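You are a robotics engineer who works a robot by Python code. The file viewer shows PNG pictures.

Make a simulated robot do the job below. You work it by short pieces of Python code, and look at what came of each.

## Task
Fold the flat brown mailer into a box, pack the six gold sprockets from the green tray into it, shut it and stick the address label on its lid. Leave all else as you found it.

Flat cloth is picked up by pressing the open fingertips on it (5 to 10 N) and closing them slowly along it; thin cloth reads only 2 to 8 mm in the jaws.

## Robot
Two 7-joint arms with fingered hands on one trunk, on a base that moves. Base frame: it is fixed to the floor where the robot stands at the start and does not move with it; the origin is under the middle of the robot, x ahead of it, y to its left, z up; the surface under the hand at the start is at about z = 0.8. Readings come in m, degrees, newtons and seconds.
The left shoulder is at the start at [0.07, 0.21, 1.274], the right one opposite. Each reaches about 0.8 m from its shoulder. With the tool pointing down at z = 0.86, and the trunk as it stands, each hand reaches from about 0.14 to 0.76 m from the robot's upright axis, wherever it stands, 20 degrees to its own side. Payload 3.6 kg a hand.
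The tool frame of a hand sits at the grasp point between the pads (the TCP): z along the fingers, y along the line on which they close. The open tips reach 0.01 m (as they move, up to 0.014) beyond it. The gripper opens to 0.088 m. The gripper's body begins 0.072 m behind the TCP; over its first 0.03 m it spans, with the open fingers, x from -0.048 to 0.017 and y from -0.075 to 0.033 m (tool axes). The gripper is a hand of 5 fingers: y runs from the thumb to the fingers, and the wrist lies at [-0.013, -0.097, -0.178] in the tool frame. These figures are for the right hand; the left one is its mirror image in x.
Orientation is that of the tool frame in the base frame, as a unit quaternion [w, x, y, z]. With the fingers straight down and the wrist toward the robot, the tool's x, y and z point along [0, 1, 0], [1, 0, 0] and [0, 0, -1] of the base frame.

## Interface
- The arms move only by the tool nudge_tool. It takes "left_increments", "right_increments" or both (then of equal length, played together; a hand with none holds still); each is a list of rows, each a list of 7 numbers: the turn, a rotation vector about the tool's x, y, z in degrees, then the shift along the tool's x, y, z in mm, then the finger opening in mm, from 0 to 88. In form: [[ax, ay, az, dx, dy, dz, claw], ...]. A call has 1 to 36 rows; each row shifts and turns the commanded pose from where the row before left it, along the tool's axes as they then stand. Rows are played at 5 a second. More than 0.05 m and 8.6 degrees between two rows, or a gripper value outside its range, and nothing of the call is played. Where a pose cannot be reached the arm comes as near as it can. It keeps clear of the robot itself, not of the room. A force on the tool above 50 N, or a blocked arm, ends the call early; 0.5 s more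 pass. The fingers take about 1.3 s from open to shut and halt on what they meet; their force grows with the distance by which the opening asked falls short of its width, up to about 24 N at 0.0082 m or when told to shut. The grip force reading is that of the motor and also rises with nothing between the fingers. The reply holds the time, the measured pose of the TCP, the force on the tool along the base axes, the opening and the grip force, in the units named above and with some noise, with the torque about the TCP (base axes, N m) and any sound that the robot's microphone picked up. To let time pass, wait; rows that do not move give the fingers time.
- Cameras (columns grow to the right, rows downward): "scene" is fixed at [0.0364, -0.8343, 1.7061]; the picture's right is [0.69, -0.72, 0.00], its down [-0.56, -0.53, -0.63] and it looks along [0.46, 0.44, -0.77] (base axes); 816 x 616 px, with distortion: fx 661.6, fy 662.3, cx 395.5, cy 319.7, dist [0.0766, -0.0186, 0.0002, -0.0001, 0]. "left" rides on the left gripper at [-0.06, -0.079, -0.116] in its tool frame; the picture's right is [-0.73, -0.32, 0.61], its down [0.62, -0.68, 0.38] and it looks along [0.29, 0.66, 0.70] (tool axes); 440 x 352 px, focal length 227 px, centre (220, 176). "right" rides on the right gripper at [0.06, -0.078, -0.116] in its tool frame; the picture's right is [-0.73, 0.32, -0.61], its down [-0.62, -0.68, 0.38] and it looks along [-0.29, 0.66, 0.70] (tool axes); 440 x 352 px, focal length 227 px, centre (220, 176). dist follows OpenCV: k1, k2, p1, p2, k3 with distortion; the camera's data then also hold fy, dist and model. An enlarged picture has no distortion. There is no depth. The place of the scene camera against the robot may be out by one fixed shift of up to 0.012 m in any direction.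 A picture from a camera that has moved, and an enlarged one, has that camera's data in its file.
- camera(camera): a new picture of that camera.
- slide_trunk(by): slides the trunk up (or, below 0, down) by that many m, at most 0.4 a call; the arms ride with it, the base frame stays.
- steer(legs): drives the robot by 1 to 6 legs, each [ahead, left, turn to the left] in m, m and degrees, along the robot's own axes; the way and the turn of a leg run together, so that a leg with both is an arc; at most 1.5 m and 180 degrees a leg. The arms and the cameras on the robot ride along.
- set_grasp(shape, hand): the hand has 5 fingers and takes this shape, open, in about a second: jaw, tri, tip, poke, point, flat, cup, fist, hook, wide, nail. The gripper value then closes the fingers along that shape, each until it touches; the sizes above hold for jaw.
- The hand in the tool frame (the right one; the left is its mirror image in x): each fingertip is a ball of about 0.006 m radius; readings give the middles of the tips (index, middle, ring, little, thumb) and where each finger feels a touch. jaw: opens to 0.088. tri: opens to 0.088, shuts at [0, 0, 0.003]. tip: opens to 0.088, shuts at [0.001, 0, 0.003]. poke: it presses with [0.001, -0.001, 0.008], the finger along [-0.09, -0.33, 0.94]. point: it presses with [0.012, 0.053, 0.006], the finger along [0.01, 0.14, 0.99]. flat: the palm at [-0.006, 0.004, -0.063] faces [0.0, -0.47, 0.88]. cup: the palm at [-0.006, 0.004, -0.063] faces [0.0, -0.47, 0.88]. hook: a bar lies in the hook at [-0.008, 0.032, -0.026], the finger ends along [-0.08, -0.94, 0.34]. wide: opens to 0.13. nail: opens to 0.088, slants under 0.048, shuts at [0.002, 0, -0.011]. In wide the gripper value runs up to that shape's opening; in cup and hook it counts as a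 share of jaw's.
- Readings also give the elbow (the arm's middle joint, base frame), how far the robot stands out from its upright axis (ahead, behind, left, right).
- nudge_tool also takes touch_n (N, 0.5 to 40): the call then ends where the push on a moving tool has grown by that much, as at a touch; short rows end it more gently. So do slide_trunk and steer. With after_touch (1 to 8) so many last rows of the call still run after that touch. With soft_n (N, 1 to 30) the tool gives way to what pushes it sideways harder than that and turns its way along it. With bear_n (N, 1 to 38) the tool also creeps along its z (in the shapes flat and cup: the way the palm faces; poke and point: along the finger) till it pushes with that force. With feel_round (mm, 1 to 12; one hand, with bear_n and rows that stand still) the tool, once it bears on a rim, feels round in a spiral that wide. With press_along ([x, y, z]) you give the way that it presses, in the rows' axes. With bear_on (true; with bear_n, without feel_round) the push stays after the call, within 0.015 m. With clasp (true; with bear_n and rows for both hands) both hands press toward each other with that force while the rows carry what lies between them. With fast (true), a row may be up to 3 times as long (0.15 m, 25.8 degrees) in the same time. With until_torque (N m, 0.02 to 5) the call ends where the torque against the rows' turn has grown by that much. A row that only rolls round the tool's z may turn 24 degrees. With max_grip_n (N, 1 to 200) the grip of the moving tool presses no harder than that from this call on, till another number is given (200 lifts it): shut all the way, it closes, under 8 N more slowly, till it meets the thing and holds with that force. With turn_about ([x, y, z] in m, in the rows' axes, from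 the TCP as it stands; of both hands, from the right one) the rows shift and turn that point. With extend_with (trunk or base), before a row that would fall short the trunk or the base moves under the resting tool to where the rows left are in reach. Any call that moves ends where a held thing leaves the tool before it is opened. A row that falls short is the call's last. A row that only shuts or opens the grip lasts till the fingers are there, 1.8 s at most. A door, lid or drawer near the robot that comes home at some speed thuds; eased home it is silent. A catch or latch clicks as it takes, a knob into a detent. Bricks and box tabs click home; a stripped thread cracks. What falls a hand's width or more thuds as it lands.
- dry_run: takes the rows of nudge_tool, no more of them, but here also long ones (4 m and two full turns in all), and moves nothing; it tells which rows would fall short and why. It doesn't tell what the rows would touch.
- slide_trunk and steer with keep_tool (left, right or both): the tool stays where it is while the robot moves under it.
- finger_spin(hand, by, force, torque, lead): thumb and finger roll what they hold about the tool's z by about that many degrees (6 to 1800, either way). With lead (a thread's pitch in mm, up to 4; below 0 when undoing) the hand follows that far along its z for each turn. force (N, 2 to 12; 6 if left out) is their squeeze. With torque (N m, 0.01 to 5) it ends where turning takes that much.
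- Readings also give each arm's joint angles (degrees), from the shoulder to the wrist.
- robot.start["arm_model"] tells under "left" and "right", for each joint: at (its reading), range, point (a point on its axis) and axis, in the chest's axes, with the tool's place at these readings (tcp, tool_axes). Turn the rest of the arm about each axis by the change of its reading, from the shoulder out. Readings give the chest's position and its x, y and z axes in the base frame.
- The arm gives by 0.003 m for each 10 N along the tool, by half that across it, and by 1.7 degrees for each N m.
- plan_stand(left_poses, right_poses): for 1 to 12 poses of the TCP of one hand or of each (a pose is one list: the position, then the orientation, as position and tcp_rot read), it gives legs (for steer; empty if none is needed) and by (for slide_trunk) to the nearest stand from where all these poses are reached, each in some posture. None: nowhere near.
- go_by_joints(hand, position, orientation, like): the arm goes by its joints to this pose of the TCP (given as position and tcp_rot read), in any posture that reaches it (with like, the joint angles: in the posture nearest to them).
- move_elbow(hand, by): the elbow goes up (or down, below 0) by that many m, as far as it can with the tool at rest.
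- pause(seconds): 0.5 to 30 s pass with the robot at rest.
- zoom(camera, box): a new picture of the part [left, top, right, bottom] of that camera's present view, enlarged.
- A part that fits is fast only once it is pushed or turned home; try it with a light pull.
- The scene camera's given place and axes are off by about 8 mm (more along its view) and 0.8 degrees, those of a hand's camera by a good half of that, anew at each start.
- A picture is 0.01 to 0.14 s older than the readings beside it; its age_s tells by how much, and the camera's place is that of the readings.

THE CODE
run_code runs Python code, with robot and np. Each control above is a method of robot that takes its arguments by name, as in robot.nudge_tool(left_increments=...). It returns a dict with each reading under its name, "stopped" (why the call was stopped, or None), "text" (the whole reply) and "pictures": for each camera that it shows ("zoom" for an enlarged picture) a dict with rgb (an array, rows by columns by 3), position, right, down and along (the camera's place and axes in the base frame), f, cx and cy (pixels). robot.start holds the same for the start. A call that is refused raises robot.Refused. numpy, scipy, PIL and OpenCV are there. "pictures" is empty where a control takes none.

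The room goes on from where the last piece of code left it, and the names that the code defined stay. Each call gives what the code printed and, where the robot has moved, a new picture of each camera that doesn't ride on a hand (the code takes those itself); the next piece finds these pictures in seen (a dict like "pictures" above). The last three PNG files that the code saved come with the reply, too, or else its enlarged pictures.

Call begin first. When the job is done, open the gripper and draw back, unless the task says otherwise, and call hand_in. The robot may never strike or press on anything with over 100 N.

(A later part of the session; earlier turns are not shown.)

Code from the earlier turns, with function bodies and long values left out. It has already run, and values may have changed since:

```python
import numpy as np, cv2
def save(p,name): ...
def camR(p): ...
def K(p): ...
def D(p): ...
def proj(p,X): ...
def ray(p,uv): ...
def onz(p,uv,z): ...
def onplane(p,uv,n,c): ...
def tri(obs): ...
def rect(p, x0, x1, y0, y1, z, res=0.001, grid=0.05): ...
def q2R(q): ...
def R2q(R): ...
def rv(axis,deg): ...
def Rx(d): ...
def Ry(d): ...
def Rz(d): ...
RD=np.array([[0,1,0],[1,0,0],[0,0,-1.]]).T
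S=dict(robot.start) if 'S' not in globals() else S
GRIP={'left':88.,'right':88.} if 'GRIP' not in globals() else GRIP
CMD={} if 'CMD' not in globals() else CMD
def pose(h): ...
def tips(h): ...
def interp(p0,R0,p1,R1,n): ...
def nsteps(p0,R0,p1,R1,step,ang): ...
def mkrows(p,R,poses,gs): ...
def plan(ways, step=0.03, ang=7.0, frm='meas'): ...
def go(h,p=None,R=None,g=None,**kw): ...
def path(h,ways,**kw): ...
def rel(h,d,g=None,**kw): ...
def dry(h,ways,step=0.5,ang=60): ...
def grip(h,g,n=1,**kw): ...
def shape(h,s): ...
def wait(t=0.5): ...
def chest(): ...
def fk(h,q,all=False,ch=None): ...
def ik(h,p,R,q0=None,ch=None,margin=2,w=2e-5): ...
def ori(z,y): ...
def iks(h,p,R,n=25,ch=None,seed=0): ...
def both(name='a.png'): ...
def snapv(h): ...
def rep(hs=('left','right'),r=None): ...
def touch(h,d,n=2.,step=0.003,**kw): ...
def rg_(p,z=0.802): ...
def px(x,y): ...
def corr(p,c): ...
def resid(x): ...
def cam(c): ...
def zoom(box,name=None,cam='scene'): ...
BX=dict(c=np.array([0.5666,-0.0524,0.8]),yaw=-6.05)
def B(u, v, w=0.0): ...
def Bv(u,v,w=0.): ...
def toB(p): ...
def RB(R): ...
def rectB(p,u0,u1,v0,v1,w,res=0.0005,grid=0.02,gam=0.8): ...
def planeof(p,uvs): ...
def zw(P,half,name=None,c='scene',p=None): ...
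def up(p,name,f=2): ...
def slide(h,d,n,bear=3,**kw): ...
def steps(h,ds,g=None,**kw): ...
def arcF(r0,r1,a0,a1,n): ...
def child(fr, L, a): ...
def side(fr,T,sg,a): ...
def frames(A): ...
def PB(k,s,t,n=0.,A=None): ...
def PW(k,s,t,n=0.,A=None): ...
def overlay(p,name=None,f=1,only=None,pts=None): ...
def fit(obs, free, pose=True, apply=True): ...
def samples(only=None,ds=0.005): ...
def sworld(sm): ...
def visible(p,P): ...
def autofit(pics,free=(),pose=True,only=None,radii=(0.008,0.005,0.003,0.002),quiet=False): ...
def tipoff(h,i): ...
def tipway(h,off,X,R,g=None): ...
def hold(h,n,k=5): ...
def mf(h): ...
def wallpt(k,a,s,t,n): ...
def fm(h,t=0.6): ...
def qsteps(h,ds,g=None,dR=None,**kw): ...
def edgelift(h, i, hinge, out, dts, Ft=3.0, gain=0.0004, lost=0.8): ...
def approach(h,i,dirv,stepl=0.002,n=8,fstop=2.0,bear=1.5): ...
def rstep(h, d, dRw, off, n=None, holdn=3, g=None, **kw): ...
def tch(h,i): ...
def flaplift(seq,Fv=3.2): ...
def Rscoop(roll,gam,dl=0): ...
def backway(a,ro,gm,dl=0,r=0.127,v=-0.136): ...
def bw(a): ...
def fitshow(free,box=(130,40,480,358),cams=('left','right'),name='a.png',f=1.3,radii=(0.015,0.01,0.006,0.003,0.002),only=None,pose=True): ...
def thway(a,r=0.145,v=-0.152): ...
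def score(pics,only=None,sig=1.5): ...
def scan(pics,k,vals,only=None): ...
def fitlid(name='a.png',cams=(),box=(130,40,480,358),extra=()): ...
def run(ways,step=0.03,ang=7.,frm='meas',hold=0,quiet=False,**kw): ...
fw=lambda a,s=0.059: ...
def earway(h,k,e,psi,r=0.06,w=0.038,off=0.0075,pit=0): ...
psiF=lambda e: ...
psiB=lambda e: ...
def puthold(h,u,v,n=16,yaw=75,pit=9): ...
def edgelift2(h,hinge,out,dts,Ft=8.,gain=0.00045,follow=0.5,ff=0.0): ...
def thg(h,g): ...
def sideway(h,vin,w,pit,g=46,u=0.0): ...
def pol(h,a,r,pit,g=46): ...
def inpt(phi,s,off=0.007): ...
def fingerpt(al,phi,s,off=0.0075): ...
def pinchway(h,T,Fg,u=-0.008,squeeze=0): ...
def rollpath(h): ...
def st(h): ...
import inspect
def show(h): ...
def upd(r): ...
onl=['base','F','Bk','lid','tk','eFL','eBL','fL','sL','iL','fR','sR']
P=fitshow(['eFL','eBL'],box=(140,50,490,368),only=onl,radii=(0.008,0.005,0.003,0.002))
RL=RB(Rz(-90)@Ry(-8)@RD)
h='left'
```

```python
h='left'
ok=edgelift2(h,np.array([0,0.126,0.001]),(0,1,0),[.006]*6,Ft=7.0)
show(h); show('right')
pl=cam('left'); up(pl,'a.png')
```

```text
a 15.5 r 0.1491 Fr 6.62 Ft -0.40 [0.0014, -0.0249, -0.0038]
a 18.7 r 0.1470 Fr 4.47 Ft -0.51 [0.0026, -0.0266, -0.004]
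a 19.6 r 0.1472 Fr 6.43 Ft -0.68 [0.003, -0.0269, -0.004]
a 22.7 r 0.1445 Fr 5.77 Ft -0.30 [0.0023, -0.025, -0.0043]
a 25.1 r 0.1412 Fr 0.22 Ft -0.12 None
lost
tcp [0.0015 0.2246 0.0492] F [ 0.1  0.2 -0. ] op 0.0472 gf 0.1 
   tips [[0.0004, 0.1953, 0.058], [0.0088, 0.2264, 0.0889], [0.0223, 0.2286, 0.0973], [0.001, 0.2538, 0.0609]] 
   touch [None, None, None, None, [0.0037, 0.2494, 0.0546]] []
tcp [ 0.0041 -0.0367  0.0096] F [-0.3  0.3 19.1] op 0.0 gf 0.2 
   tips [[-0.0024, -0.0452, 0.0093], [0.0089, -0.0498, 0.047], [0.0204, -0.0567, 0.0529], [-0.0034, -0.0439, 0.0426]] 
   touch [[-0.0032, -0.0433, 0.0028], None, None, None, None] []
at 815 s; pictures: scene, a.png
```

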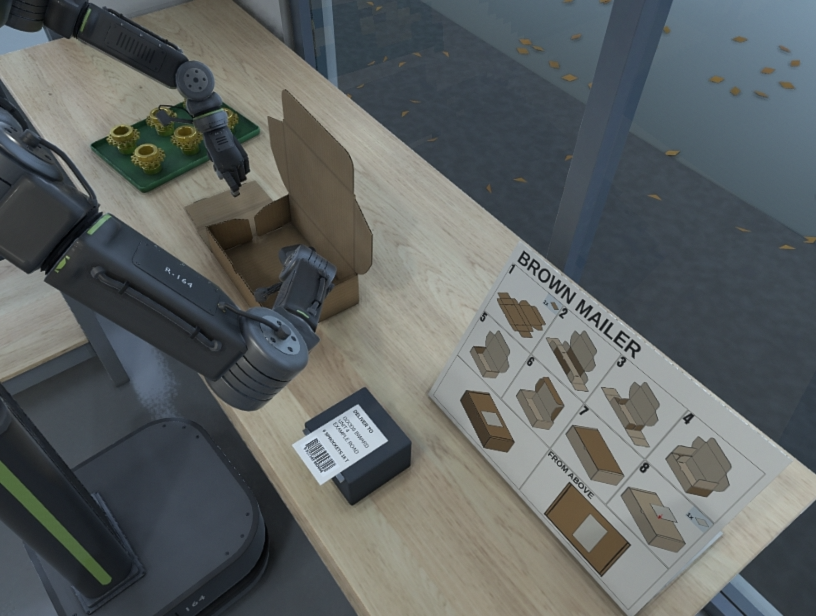

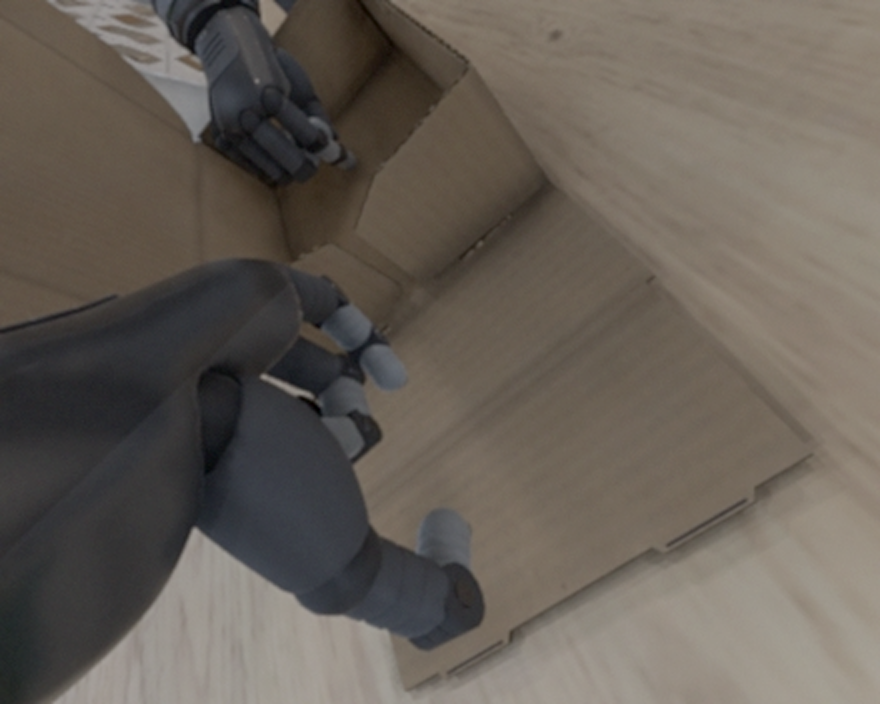

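```python
z=zoom((140,50,490,368)); pr=cam('right')
autofit([z,pl,pr],(),only=['base','F','Bk','lid','tk','eFL','eBL','sR','sL'],radii=(0.008,0.005,0.003,0.002))
z2=zw(B(0,0.25,0.01),45); 
def edgepts():
    return None
# triangulate the near corner and far corner of the left inner panel
up(z2,'b.png',1.3)
for a in [0,4,8,12]:
    hinge=np.array([0.212,0.002]); e=hinge+0.0695*np.array([np.cos(np.radians(a)),np.sin(np.radians(a))])
    Pc=np.array([B(-0.0805,e[0],e[1]),B(0.0805,e[0],e[1])])
    print(a,e.round(4),(proj(z2,Pc)*1.3).round(0).tolist(),(proj(pl,Pc)*2).round(0).tolist())
overlay(pl,'a.png',2)
```

```text
fit n 774 med 1.01 moved [-0.8 -9. ] 0.44 c [ 0.5292 -0.111   0.8   ] yaw -13.40 {}
0 [0.2815 0.002 ] [[43.0, 499.0], [868.0, 176.0]] [[823.0, 441.0], [411.0, 686.0]]
4 [0.2813 0.0068] [[37.0, 479.0], [864.0, 155.0]] [[823.0, 436.0], [402.0, 688.0]]
8 [0.2808 0.0117] [[31.0, 459.0], [861.0, 136.0]] [[821.0, 431.0], [393.0, 689.0]]
12 [0.28   0.0164] [[26.0, 441.0], [859.0, 117.0]] [[819.0, 424.0], [383.0, 689.0]]
at 815 s; pictures: b.png, a.png
```

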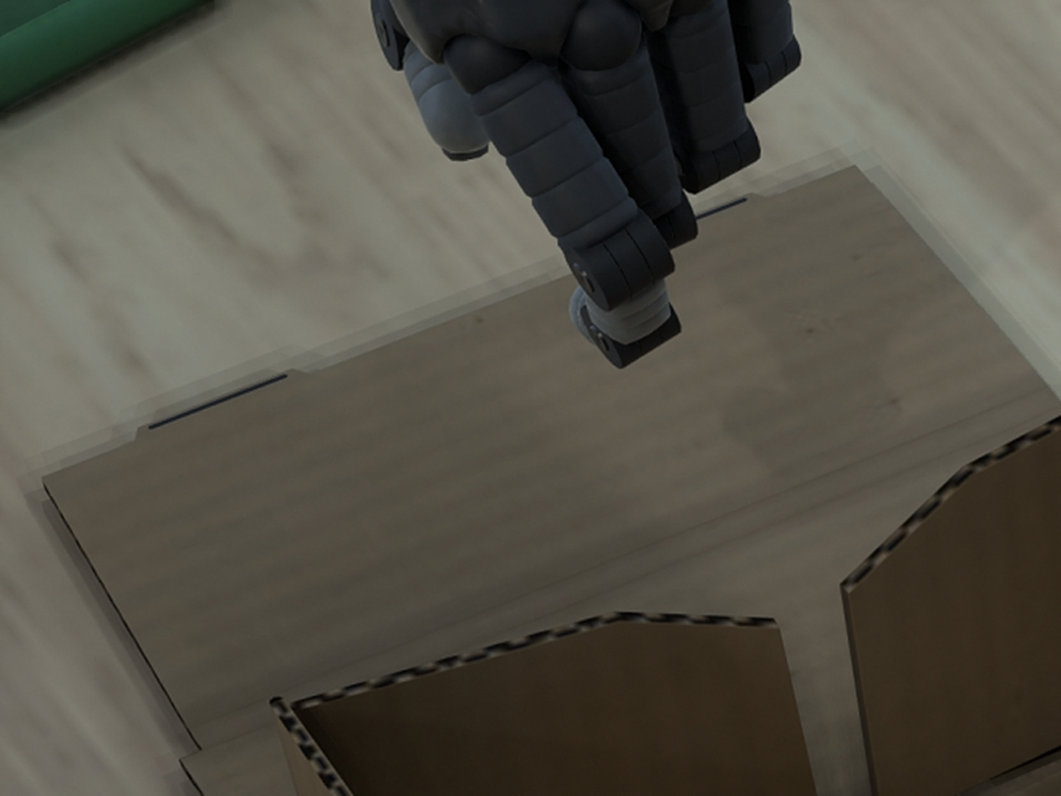

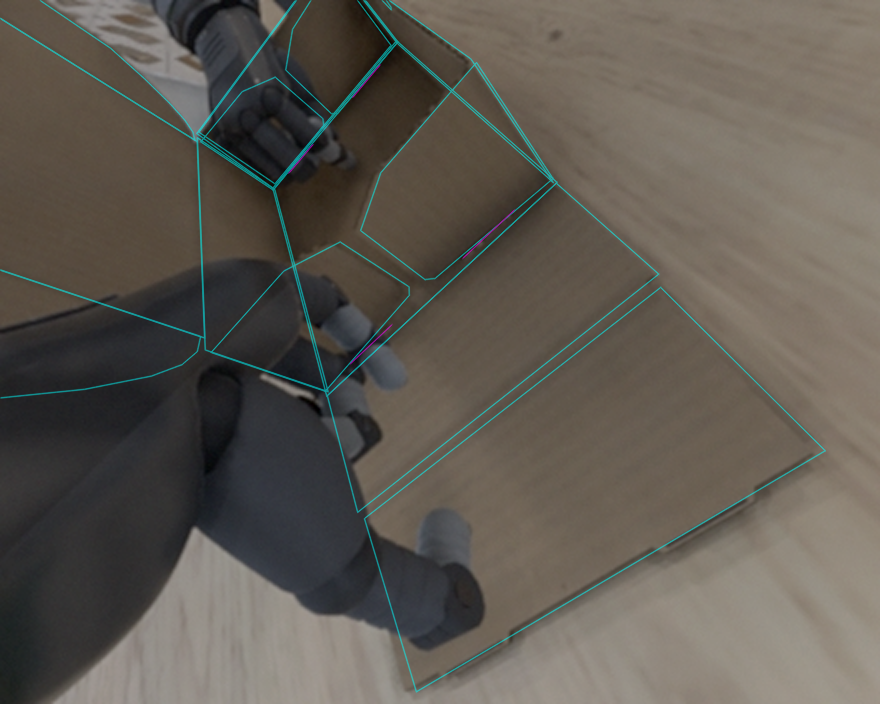

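```python
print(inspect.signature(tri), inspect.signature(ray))
def tri2(obs):
    A=np.zeros((3,3)); b=np.zeros(3)
    for p,uv in obs:
        d=np.array(p['along'])+np.array(p['right'])*(uv[0]-p['cx'])/p['f']+np.array(p['down'])*(uv[1]-p['cy'])/p['f']; d/=np.linalg.norm(d)
        M=np.eye(3)-np.outer(d,d); A+=M; b+=M@np.array(p['position'])
    X=np.linalg.solve(A,b); return X
for a,b in [((43,478),(813,452)),((855,165),(404,688))]:
    X=tri2([(z2,np.array(a)/1.3),(pl,np.array(b)/2)]); print(toB(X), proj(z2,X)*1.3, proj(pl,X)*2)
h='left'
RL=RB(Rz(-90)@Ry(-8)@RD)
path(h,[tipway(h,thg(h,46),B(0,0.295,0.05),RL),tipway(h,thg(h,46),B(0,0.293,0.012),RL)],quiet=True,hold=1); show(h)
touch(h,(0,0,-0.012),1.5,step=0.002,quiet=True); show(h)
up(cam('left'),'a.png')
```

```text
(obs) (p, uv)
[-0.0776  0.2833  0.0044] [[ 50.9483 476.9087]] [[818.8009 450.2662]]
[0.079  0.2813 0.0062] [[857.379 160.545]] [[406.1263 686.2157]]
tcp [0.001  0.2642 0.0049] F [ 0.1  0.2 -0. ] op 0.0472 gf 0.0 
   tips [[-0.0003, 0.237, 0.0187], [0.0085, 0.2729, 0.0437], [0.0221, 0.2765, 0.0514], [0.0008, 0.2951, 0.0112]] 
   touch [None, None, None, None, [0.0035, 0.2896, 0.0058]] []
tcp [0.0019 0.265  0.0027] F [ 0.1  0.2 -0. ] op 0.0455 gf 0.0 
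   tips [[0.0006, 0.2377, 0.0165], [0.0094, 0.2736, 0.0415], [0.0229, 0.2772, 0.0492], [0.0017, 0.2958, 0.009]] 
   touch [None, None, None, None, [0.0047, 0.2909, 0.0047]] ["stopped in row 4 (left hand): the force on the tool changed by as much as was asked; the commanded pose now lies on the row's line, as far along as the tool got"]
at 819 s; pictures: scene, a.png
```

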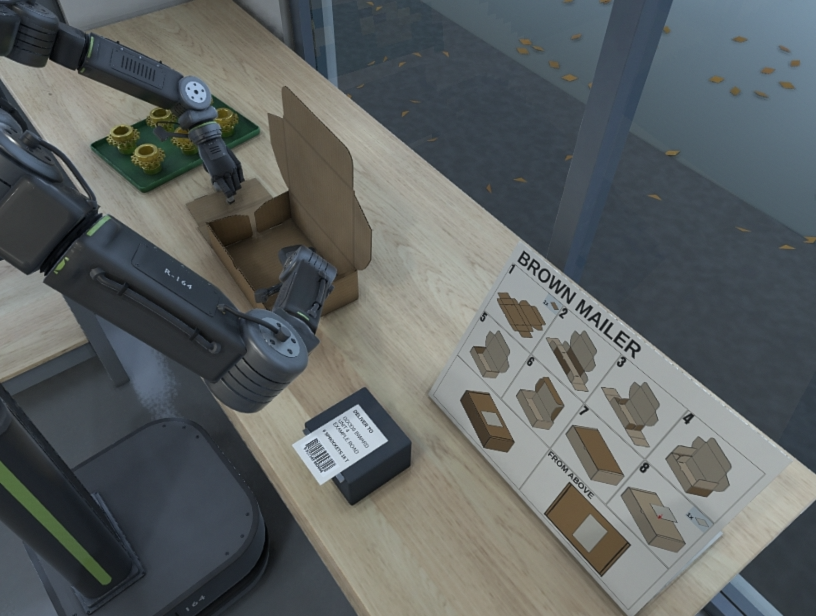

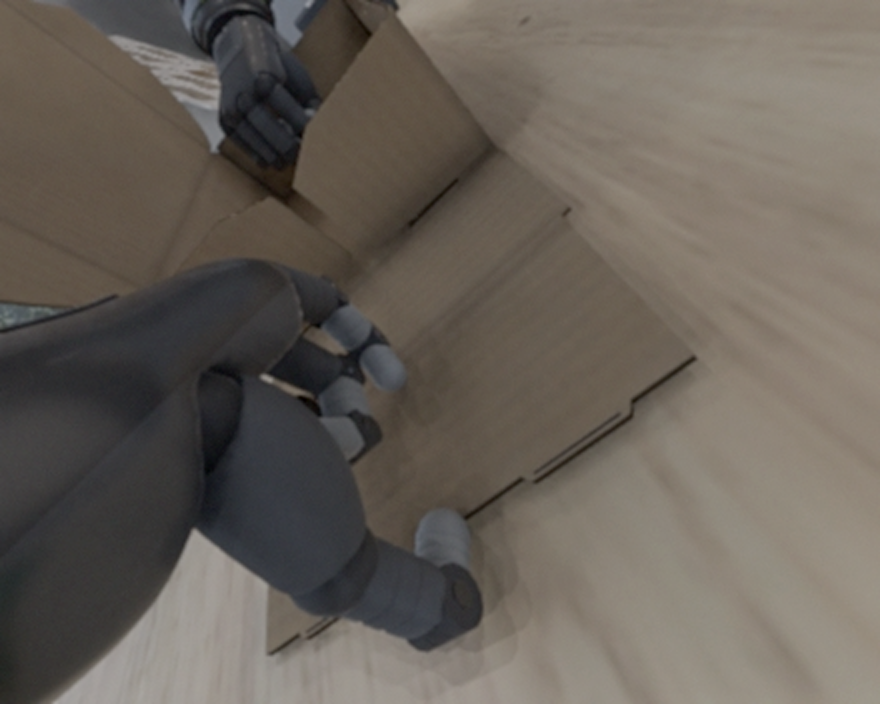

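```python
def show(h):
    T=toB(tips(h)); p,R=pose(h)
    tc=[None if t is None else toB(p+R@np.array(t)).round(4).tolist() for t in S[h+'_touch']] if h+'_touch' in S['text'] else None
    print(h[0],'tcp',toB(p).round(4),'F',mf(h).round(1),'op',S[h+'_opening'],'gf',S[h+'_gripper_force'],'\n   tips',T[[0,1,2,4]].round(4).tolist(),'\n   touch',tc, [l for l in S['text'].split('\n') if 'heard' in l or 'stopped' in l])
wait(0.5); show('right'); show('left')
z=zoom((140,50,490,368)); pl=cam('left'); pr=cam('right')
autofit([z,pl,pr],(),only=['base','F','Bk','lid','tk','eFL','eBL','sR','sL'],radii=(0.012,0.008,0.005,0.003,0.002))
overlay(z,'a.png',1.3); overlay(pl,'b.png',2)
show('right'); show('left')
```

```text
r tcp [ 0.0044 -0.0276  0.0113] F [-0.8 -5.6 19.7] op 0.0 gf 0.1 
   tips [[0.0047, -0.0229, 0.0085], [0.009, -0.0409, 0.0486], [0.0205, -0.048, 0.0545], [-0.0033, -0.035, 0.0443]] 
   touch [[0.0044, -0.0182, 0.0036], None, None, None, None] []
l tcp [0.0019 0.2653 0.0026] F [ 0.1  2.2 -0.4] op 0.0455 gf 0.0 
   tips [[0.0006, 0.238, 0.0164], [0.0094, 0.2739, 0.0414], [0.023, 0.2776, 0.0491], [0.0022, 0.2957, 0.0093]] 
   touch [None, None, None, None, [0.0045, 0.2912, 0.0038]] []
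fit n 729 med 1.10 moved [ 3.9 10. ] -0.2 c [ 0.5353 -0.1022  0.8   ] yaw -13.60 {}
r tcp [ 0.0007 -0.0376  0.0113] F [-0.8 -5.6 19.7] op 0.0 gf 0.1 
   tips [[0.0009, -0.0329, 0.0085], [0.0053, -0.0509, 0.0486], [0.0168, -0.058, 0.0545], [-0.0071, -0.045, 0.0443]] 
   touch [[0.0006, -0.0282, 0.0036], None, None, None, None] []
l tcp [-0.0029  0.2552  0.0026] F [ 0.1  2.2 -0.4] op 0.0455 gf 0.0 
   tips [[-0.0041, 0.2279, 0.0164], [0.0046, 0.2639, 0.0414], [0.0181, 0.2676, 0.0491], [-0.0027, 0.2856, 0.0093]] 
   touch [None, None, None, None, [-0.0003, 0.2811, 0.0038]] []
at 820 s; pictures: scene, a.png, b.png
```

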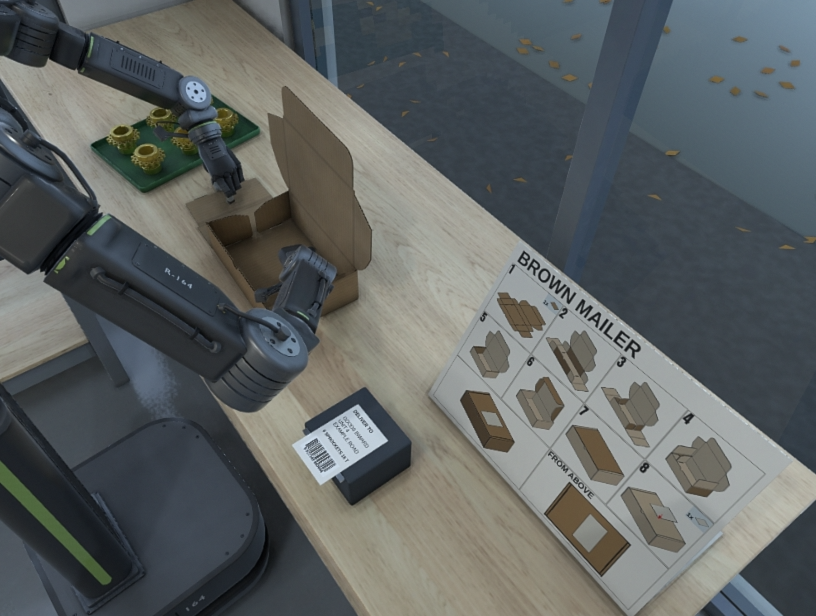

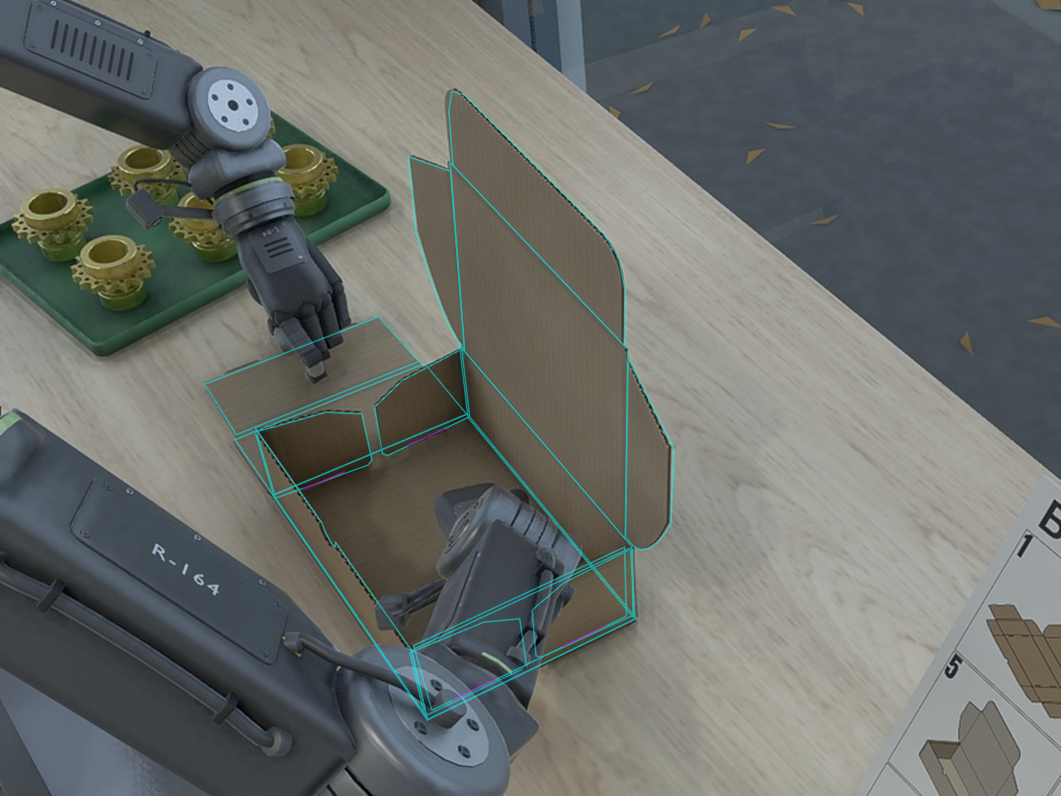

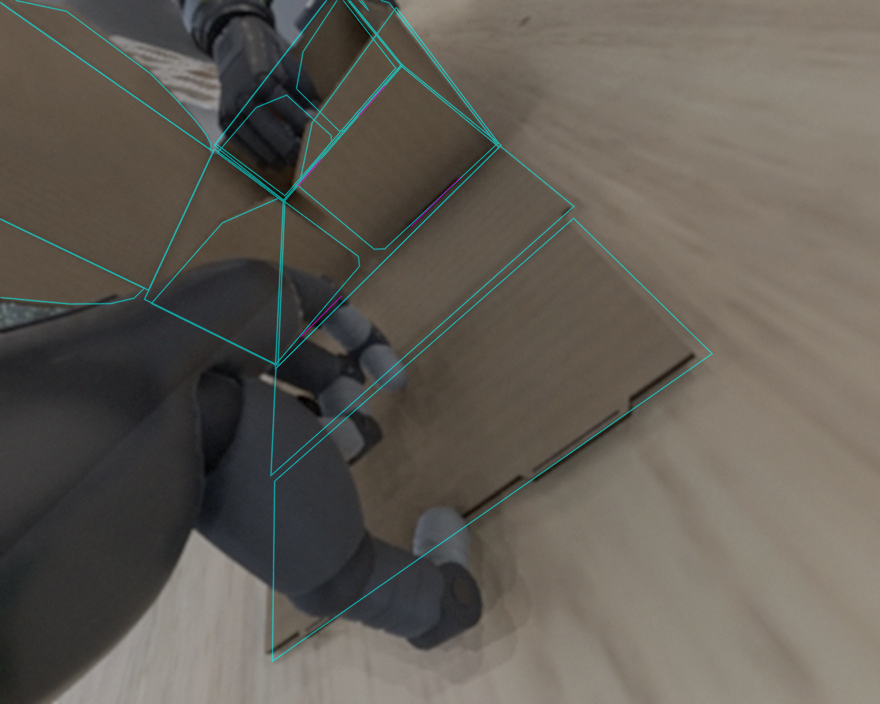

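```python
h='left'
path(h,[tipway(h,thg(h,46),B(0,0.302,0.012),RL),tipway(h,thg(h,46),B(0,0.305,0.04),RL)],quiet=True)
h='right'
p,R=pose(h)
path(h,[(p+np.array([0,0,0.012]),R),(p+np.array([0,0,0.12]),R)],quiet=True)
Rr=RB(Rz(90)@RD)
path(h,[(B(-0.008,-0.10,0.135),Rr)],quiet=True)
shape(h,'jaw'); grip(h,30)
path(h,[(B(-0.008,-0.130,0.125),Rr)],quiet=True,hold=1); show(h)
P=fitshow([],box=(140,50,490,368),only=['base','F','Bk','lid','tk','eFL','eBL','sR','sL'],radii=(0.012,0.008,0.005,0.003,0.002))
overlay(P[2],'b.png',2)
```

```text
R p [ 0.5041 -0.1968  0.9329] F [0.1, -0.6, -0.4] op 0.0289 gf 0.1 J [ 44  56 -68 109  86 -52 -43]
   stop: None | left_mean force: [-0.04, 0.14, -0.02] ; right_mean force: [0.1, -0.05, 0.03]
r tcp [-0.0091 -0.1299  0.1242] F [ 0.1 -0.   0. ] op 0.0299 gf 0.0 
   tips [[-0.014, -0.1092, 0.1207], [-0.0008, -0.1095, 0.1206], [0.0143, -0.1084, 0.1239], [-0.0085, -0.1519, 0.1213]] 
   touch None []
fit n 804 med 1.09 moved [-0.4 -0.1] -0.07 c [ 0.5349 -0.1022  0.8   ] yaw -13.67 {}
at 827 s; pictures: scene, a.png, b.png
```

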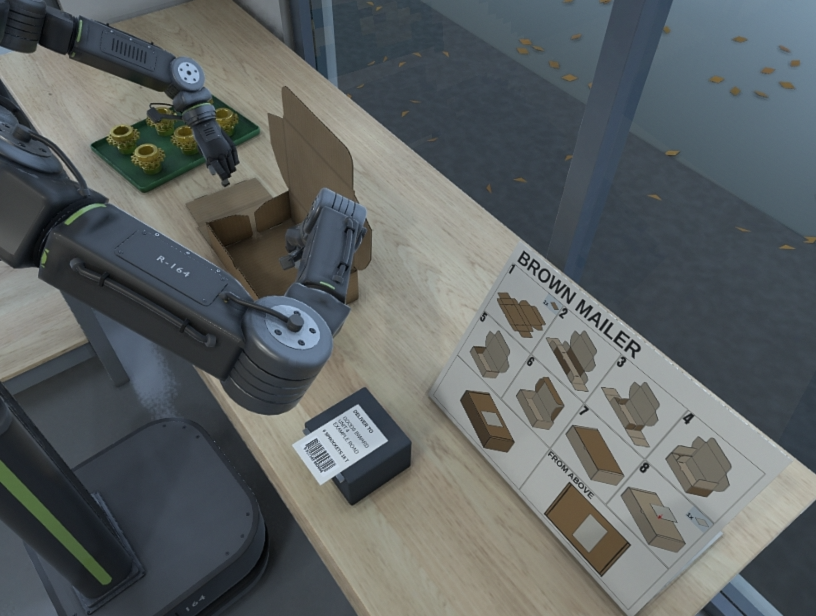

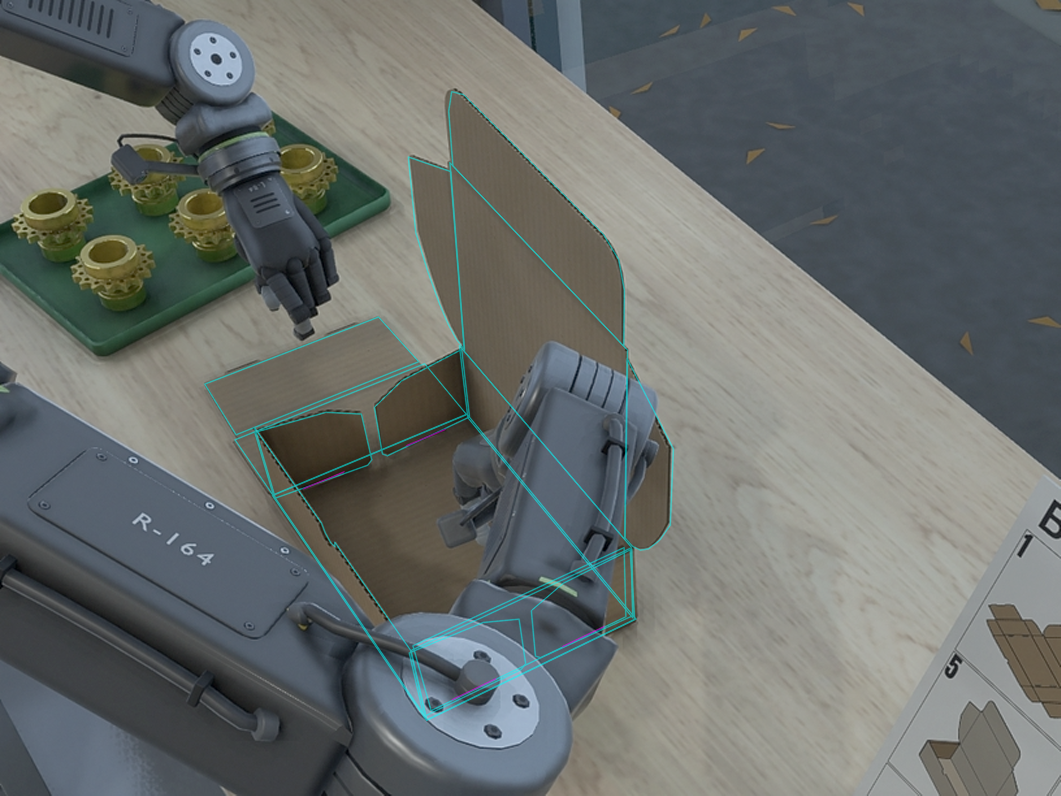

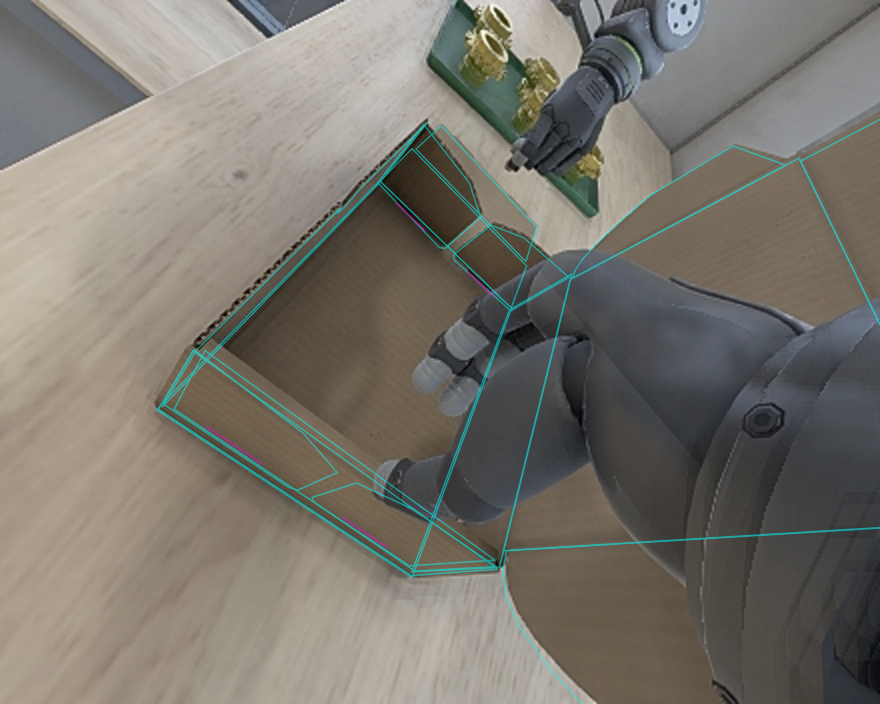

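```python
h='right'
path(h,[(B(-0.004,-0.130,0.058),Rr)],quiet=True,hold=1); show(h)
grip(h,0); wait(0.5); show(h)
rstep(h,np.array([0,0,-0.003]),np.eye(3),np.zeros(3)); show(h)
def rock(deg):
    p,R=pose(h); piv=B(0,-0.134,0); dR=rv(Bv(1,0,0),deg); d=piv+dR@(p-piv)-p
    # relative rows from the commanded pose
    rows=[]; n=2
    rvv=R.T@Bv(1,0,0)*deg/n; dd=R.T@d*1000/n
    rows=[[*map(float,rvv),*map(float,dd),float(GRIP[h])]]*n+[[0,0,0,0,0,0,float(GRIP[h])]]*3
    upd(robot.nudge_tool(right_increments=rows)); CMD[h]=pose(h); show(h)
up(cam('left'),'a.png')
```

```text
r tcp [-0.004  -0.1308  0.059 ] F [ 0.1 -0.   0. ] op 0.0299 gf 0.0 
   tips [[-0.0089, -0.1101, 0.0557], [0.0043, -0.1103, 0.0554], [0.0194, -0.1092, 0.0586], [-0.0034, -0.1528, 0.056]] 
   touch None []
R p [ 0.4999 -0.2281  0.8589] F [-0.1, -0.2, 1.0] op 0.0043 gf 24.2 J [ 38  54 -70  98  90 -46 -57]
   stop: None | left_mean force: [0.12, -0.11, -0.08] ; right_mean force: [-0.04, 0.05, 0.03] ; right_touch: [[0.0018, 0.0062, 0.0031], [-0.0094, 0.0046, 0.0032], [-0.0223, 0.0001, -0.0004], -, [-0.0001, -0.004, 0.0017]]
r tcp [-0.0041 -0.1305  0.059 ] F [ 0.   0.6 -0.1] op 0.0032 gf 24.0 
   tips [[-0.0087, -0.1212, 0.0551], [0.005, -0.1244, 0.0565], [0.0186, -0.126, 0.0596], [-0.007, -0.1383, 0.0569]] 
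   touch [[-0.01, -0.1239, 0.054], [0.0036, -0.1269, 0.0561], [0.0183, -0.1297, 0.0598], None, [-0.0061, -0.1344, 0.0575]] []
r tcp [-0.0044 -0.1293  0.0567] F [-1.6  0.   4.3] op 0.0033 gf 24.3 
   tips [[-0.009, -0.12, 0.0528], [0.0047, -0.1233, 0.0542], [0.0183, -0.1248, 0.0573], [-0.0073, -0.1371, 0.0546]] 
   touch [[-0.0104, -0.1227, 0.0528], [0.0036, -0.1266, 0.0539], [0.0176, -0.1294, 0.0574], None, [-0.0066, -0.1336, 0.0553]] []
at 831 s; pictures: scene, a.png
```

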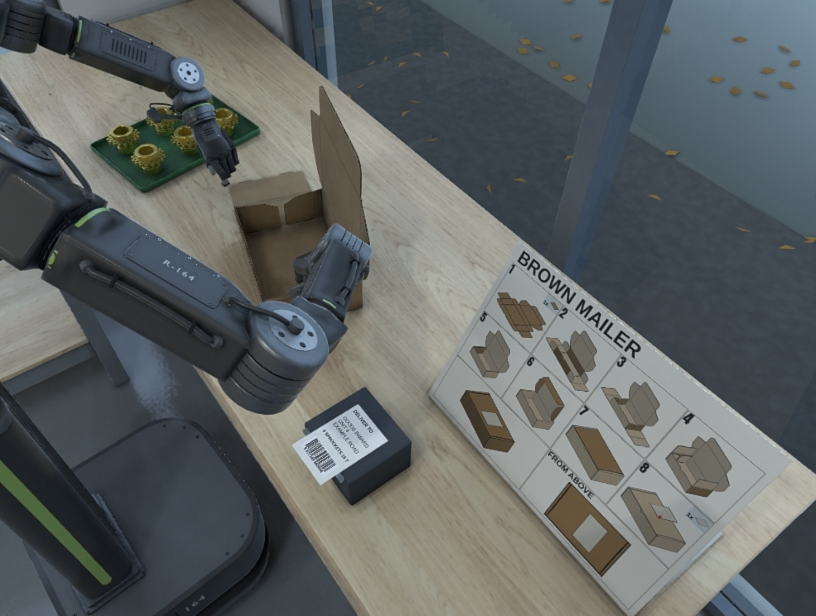

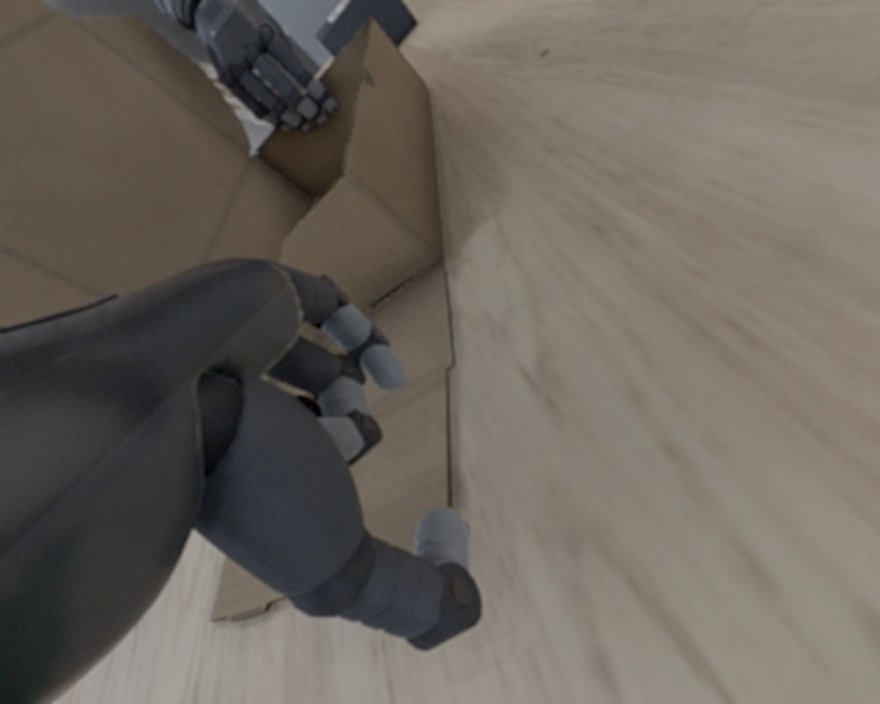

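```python
h='right'
rstep(h,np.array([0,0,0.001]),np.eye(3),np.zeros(3))
rstep(h,np.zeros(3),Rz(13),np.zeros(3),n=8); show(h)
onl2=['base','F','Bk','lid','tk','eFL','eBL','sR','sL']
P=fitshow([],box=(140,50,490,368),only=onl2,radii=(0.02,0.015,0.012,0.008,0.005,0.003,0.002))
overlay(P[1],'b.png',2); show(h)
```

```text
r tcp [-0.0035 -0.1291  0.0573] F [ 0.2 -0.1  2. ] op 0.0029 gf 24.3 
   tips [[-0.0094, -0.1204, 0.0537], [0.0047, -0.1211, 0.0548], [0.0178, -0.1206, 0.0599], [-0.0026, -0.1377, 0.0552]] 
   touch [[-0.0099, -0.1232, 0.0533], [0.0052, -0.1241, 0.0542], [0.0173, -0.127, 0.0593], None, [-0.0027, -0.1342, 0.0551]] []
fit n 795 med 1.13 moved [15.9 -1.5] -6.63 c [ 0.55   -0.1073  0.8   ] yaw -20.30 {}
r tcp [-0.0045 -0.1291  0.0573] F [ 0.2 -0.1  2. ] op 0.0029 gf 24.3 
   tips [[-0.0113, -0.1211, 0.0537], [0.0026, -0.1202, 0.0548], [0.0156, -0.1182, 0.0599], [-0.0026, -0.1375, 0.0552]] 
   touch [[-0.0116, -0.1239, 0.0533], [0.0035, -0.123, 0.0542], [0.0159, -0.1245, 0.0593], None, [-0.0032, -0.134, 0.0551]] []
at 835 s; pictures: scene, a.png, b.png
```

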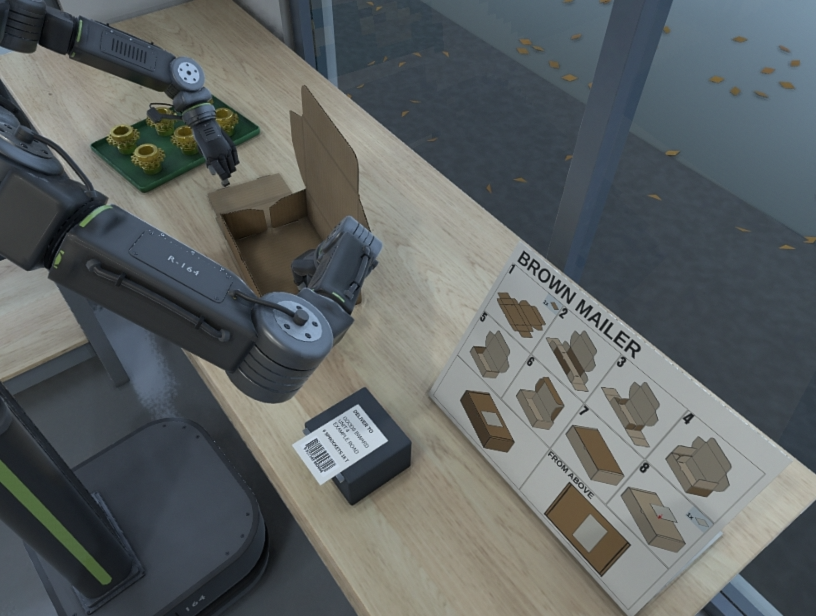

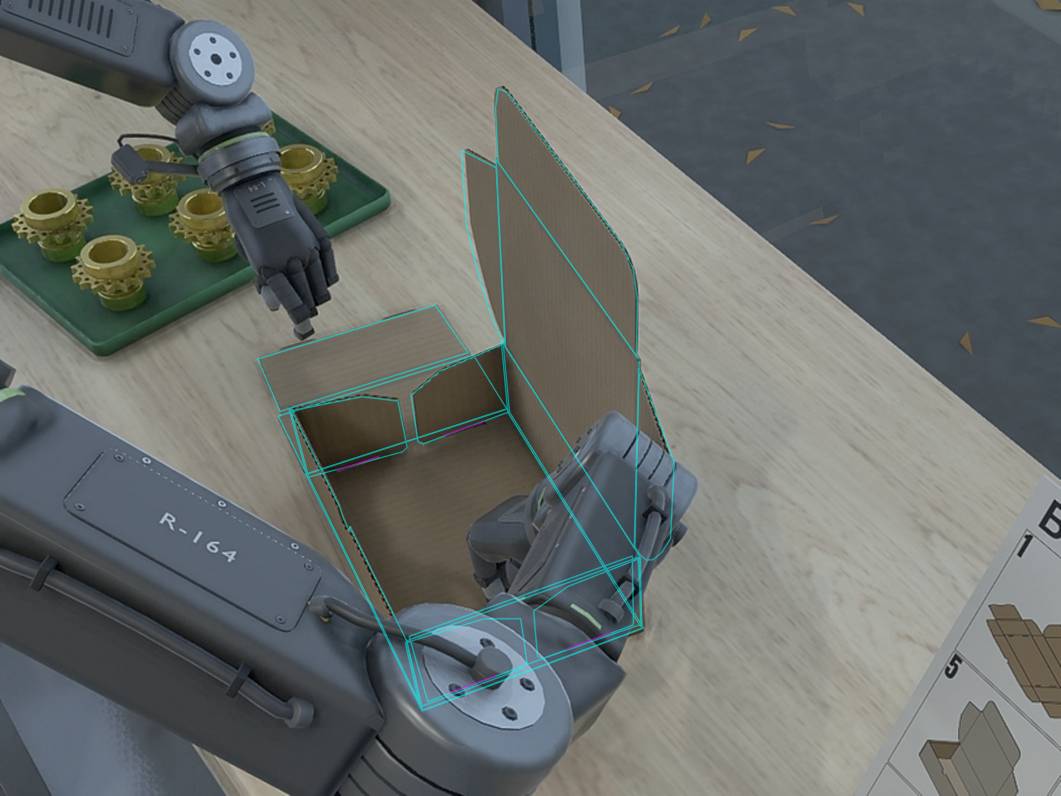

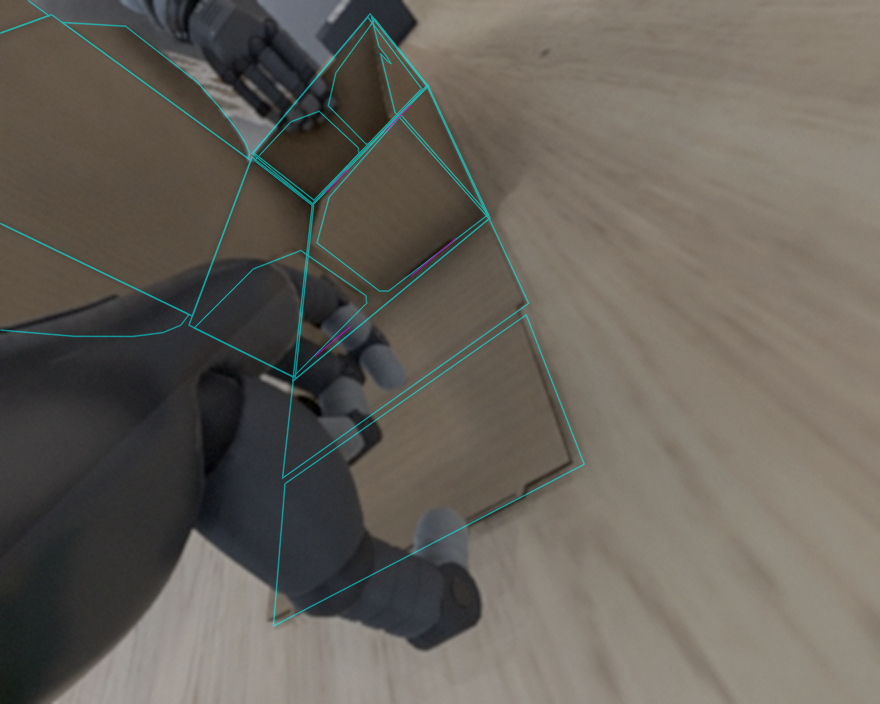

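```python
h='left'
Wl=[sideway(h,-0.170,0.04,12),sideway(h,-0.170,0.009,12),sideway(h,-0.130,0.008,12)]+[pol(h,a,0.131,12) for a in (20,40,60,80,94)]+[sideway(h,*inpt(phi,0.054),12) for phi in (40,70,100)]
r=dry(h,Wl)
r=dry(h,[rollpath(h)[0],rollpath(h)[4],rollpath(h)[9],rollpath(h)[-1],pinchway(h,(-0.0075,0.019),(0.016,0.019))])
print(S['right_joint angles'],S['left_joint angles'])
src=[c for c in globals().get('In',[])] if 'In' in globals() else None
print(src is None)
```

```text
left hand would fall short: row 2 (row 2: joint 6 at its end (1 is at the shoulder); short by 0.006 m and 0.0 degrees; another posture of the arm reaches the last pose; with extend_with the robot looks for a place from which the rows are in reach)
left fingertips at the last pose, as now bent (base frame): [[0.554, -0.092, 0.89], [0.575, -0.061, 0.912], [0.589, -0.061, 0.919], [0.599, -0.063, 0.924], [0.575, -0.039, 0.879]]
left hand would fall short: row 1 (row 1: joint 5, 6 at its end (1 is at the shoulder); short by 0.007 m and 3.0 degrees; another posture of the arm reaches the last pose; with extend_with the robot looks for a place from which the rows are in reach)
left fingertips at the last pose, as now bent (base frame): [[0.575, -0.012, 0.833], [0.594, 0.015, 0.862], [0.607, 0.013, 0.87], [0.617, 0.009, 0.875], [0.596, 0.042, 0.834]]
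[40.1, 51.2, -69.9, 93.0, 95.6, -54.3, -72.3] [53.5, 46.2, -89.0, 65.7, 130.5, -55.8, -104.7]
True
at 835 s; pictures: scene
```

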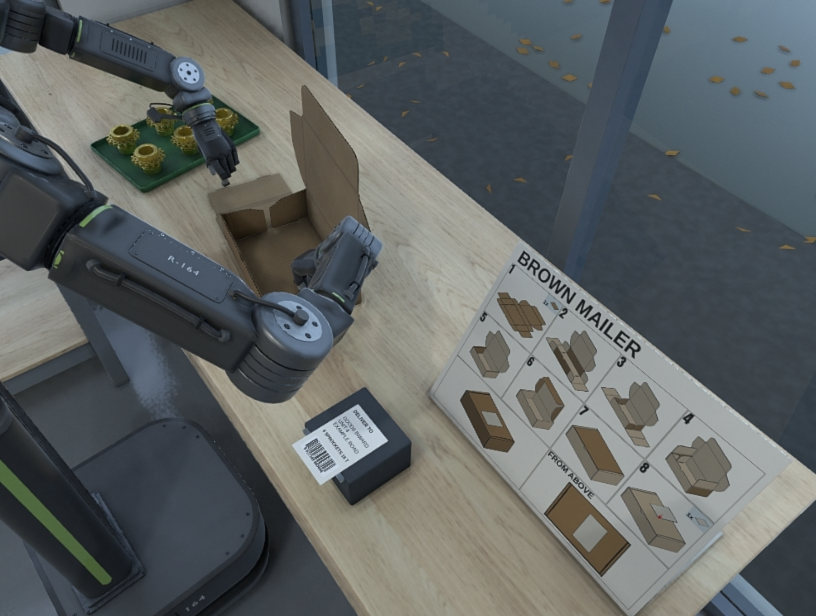

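```python
h='right'
rstep(h,np.array([0,0,0.0008]),np.eye(3),np.zeros(3))
rstep(h,np.zeros(3),Rz(15),np.zeros(3),n=10); show(h)
Pw=B(0,-0.130,0); BX['yaw']+=14; BX['c']=Pw+Rz(BX['yaw'])@np.array([0,0.130,0])
P=fitshow([],box=(140,50,490,368),only=onl2,radii=(0.02,0.015,0.012,0.008,0.005,0.003,0.002))
overlay(P[2],'b.png',2); show(h); print(S['right_joint angles'])
```

```text
r tcp [-0.0045 -0.1299  0.0585] F [ 0.5 -0.   1.8] op 0.0026 gf 24.1 
   tips [[-0.0132, -0.124, 0.055], [-0.0003, -0.1193, 0.0558], [0.0119, -0.1158, 0.0586], [0.0002, -0.1367, 0.0562]] 
   touch [[-0.0128, -0.1267, 0.0546], [0.0003, -0.1234, 0.0556], [0.0131, -0.1189, 0.0602], None, [-0.0017, -0.1335, 0.0562]] []
fit n 653 med 0.98 moved [-4.4  0.5] 2.46 c [ 0.5149 -0.0991  0.8   ] yaw -3.85 {}
r tcp [-0.0056 -0.1292  0.0585] F [ 0.5 -0.2  1.8] op 0.0026 gf 24.1 
   tips [[-0.0122, -0.121, 0.055], [0.0015, -0.1202, 0.0558], [0.0142, -0.1203, 0.0586], [-0.003, -0.137, 0.0562]] 
   touch [[-0.0126, -0.1238, 0.0546], [0.001, -0.1243, 0.0556], [0.0145, -0.1236, 0.0602], None, [-0.0038, -0.1334, 0.0562]] []
[42.9, 47.1, -70.3, 87.1, 98.9, -65.2, -86.8]
at 838 s; pictures: scene, a.png, b.png
```

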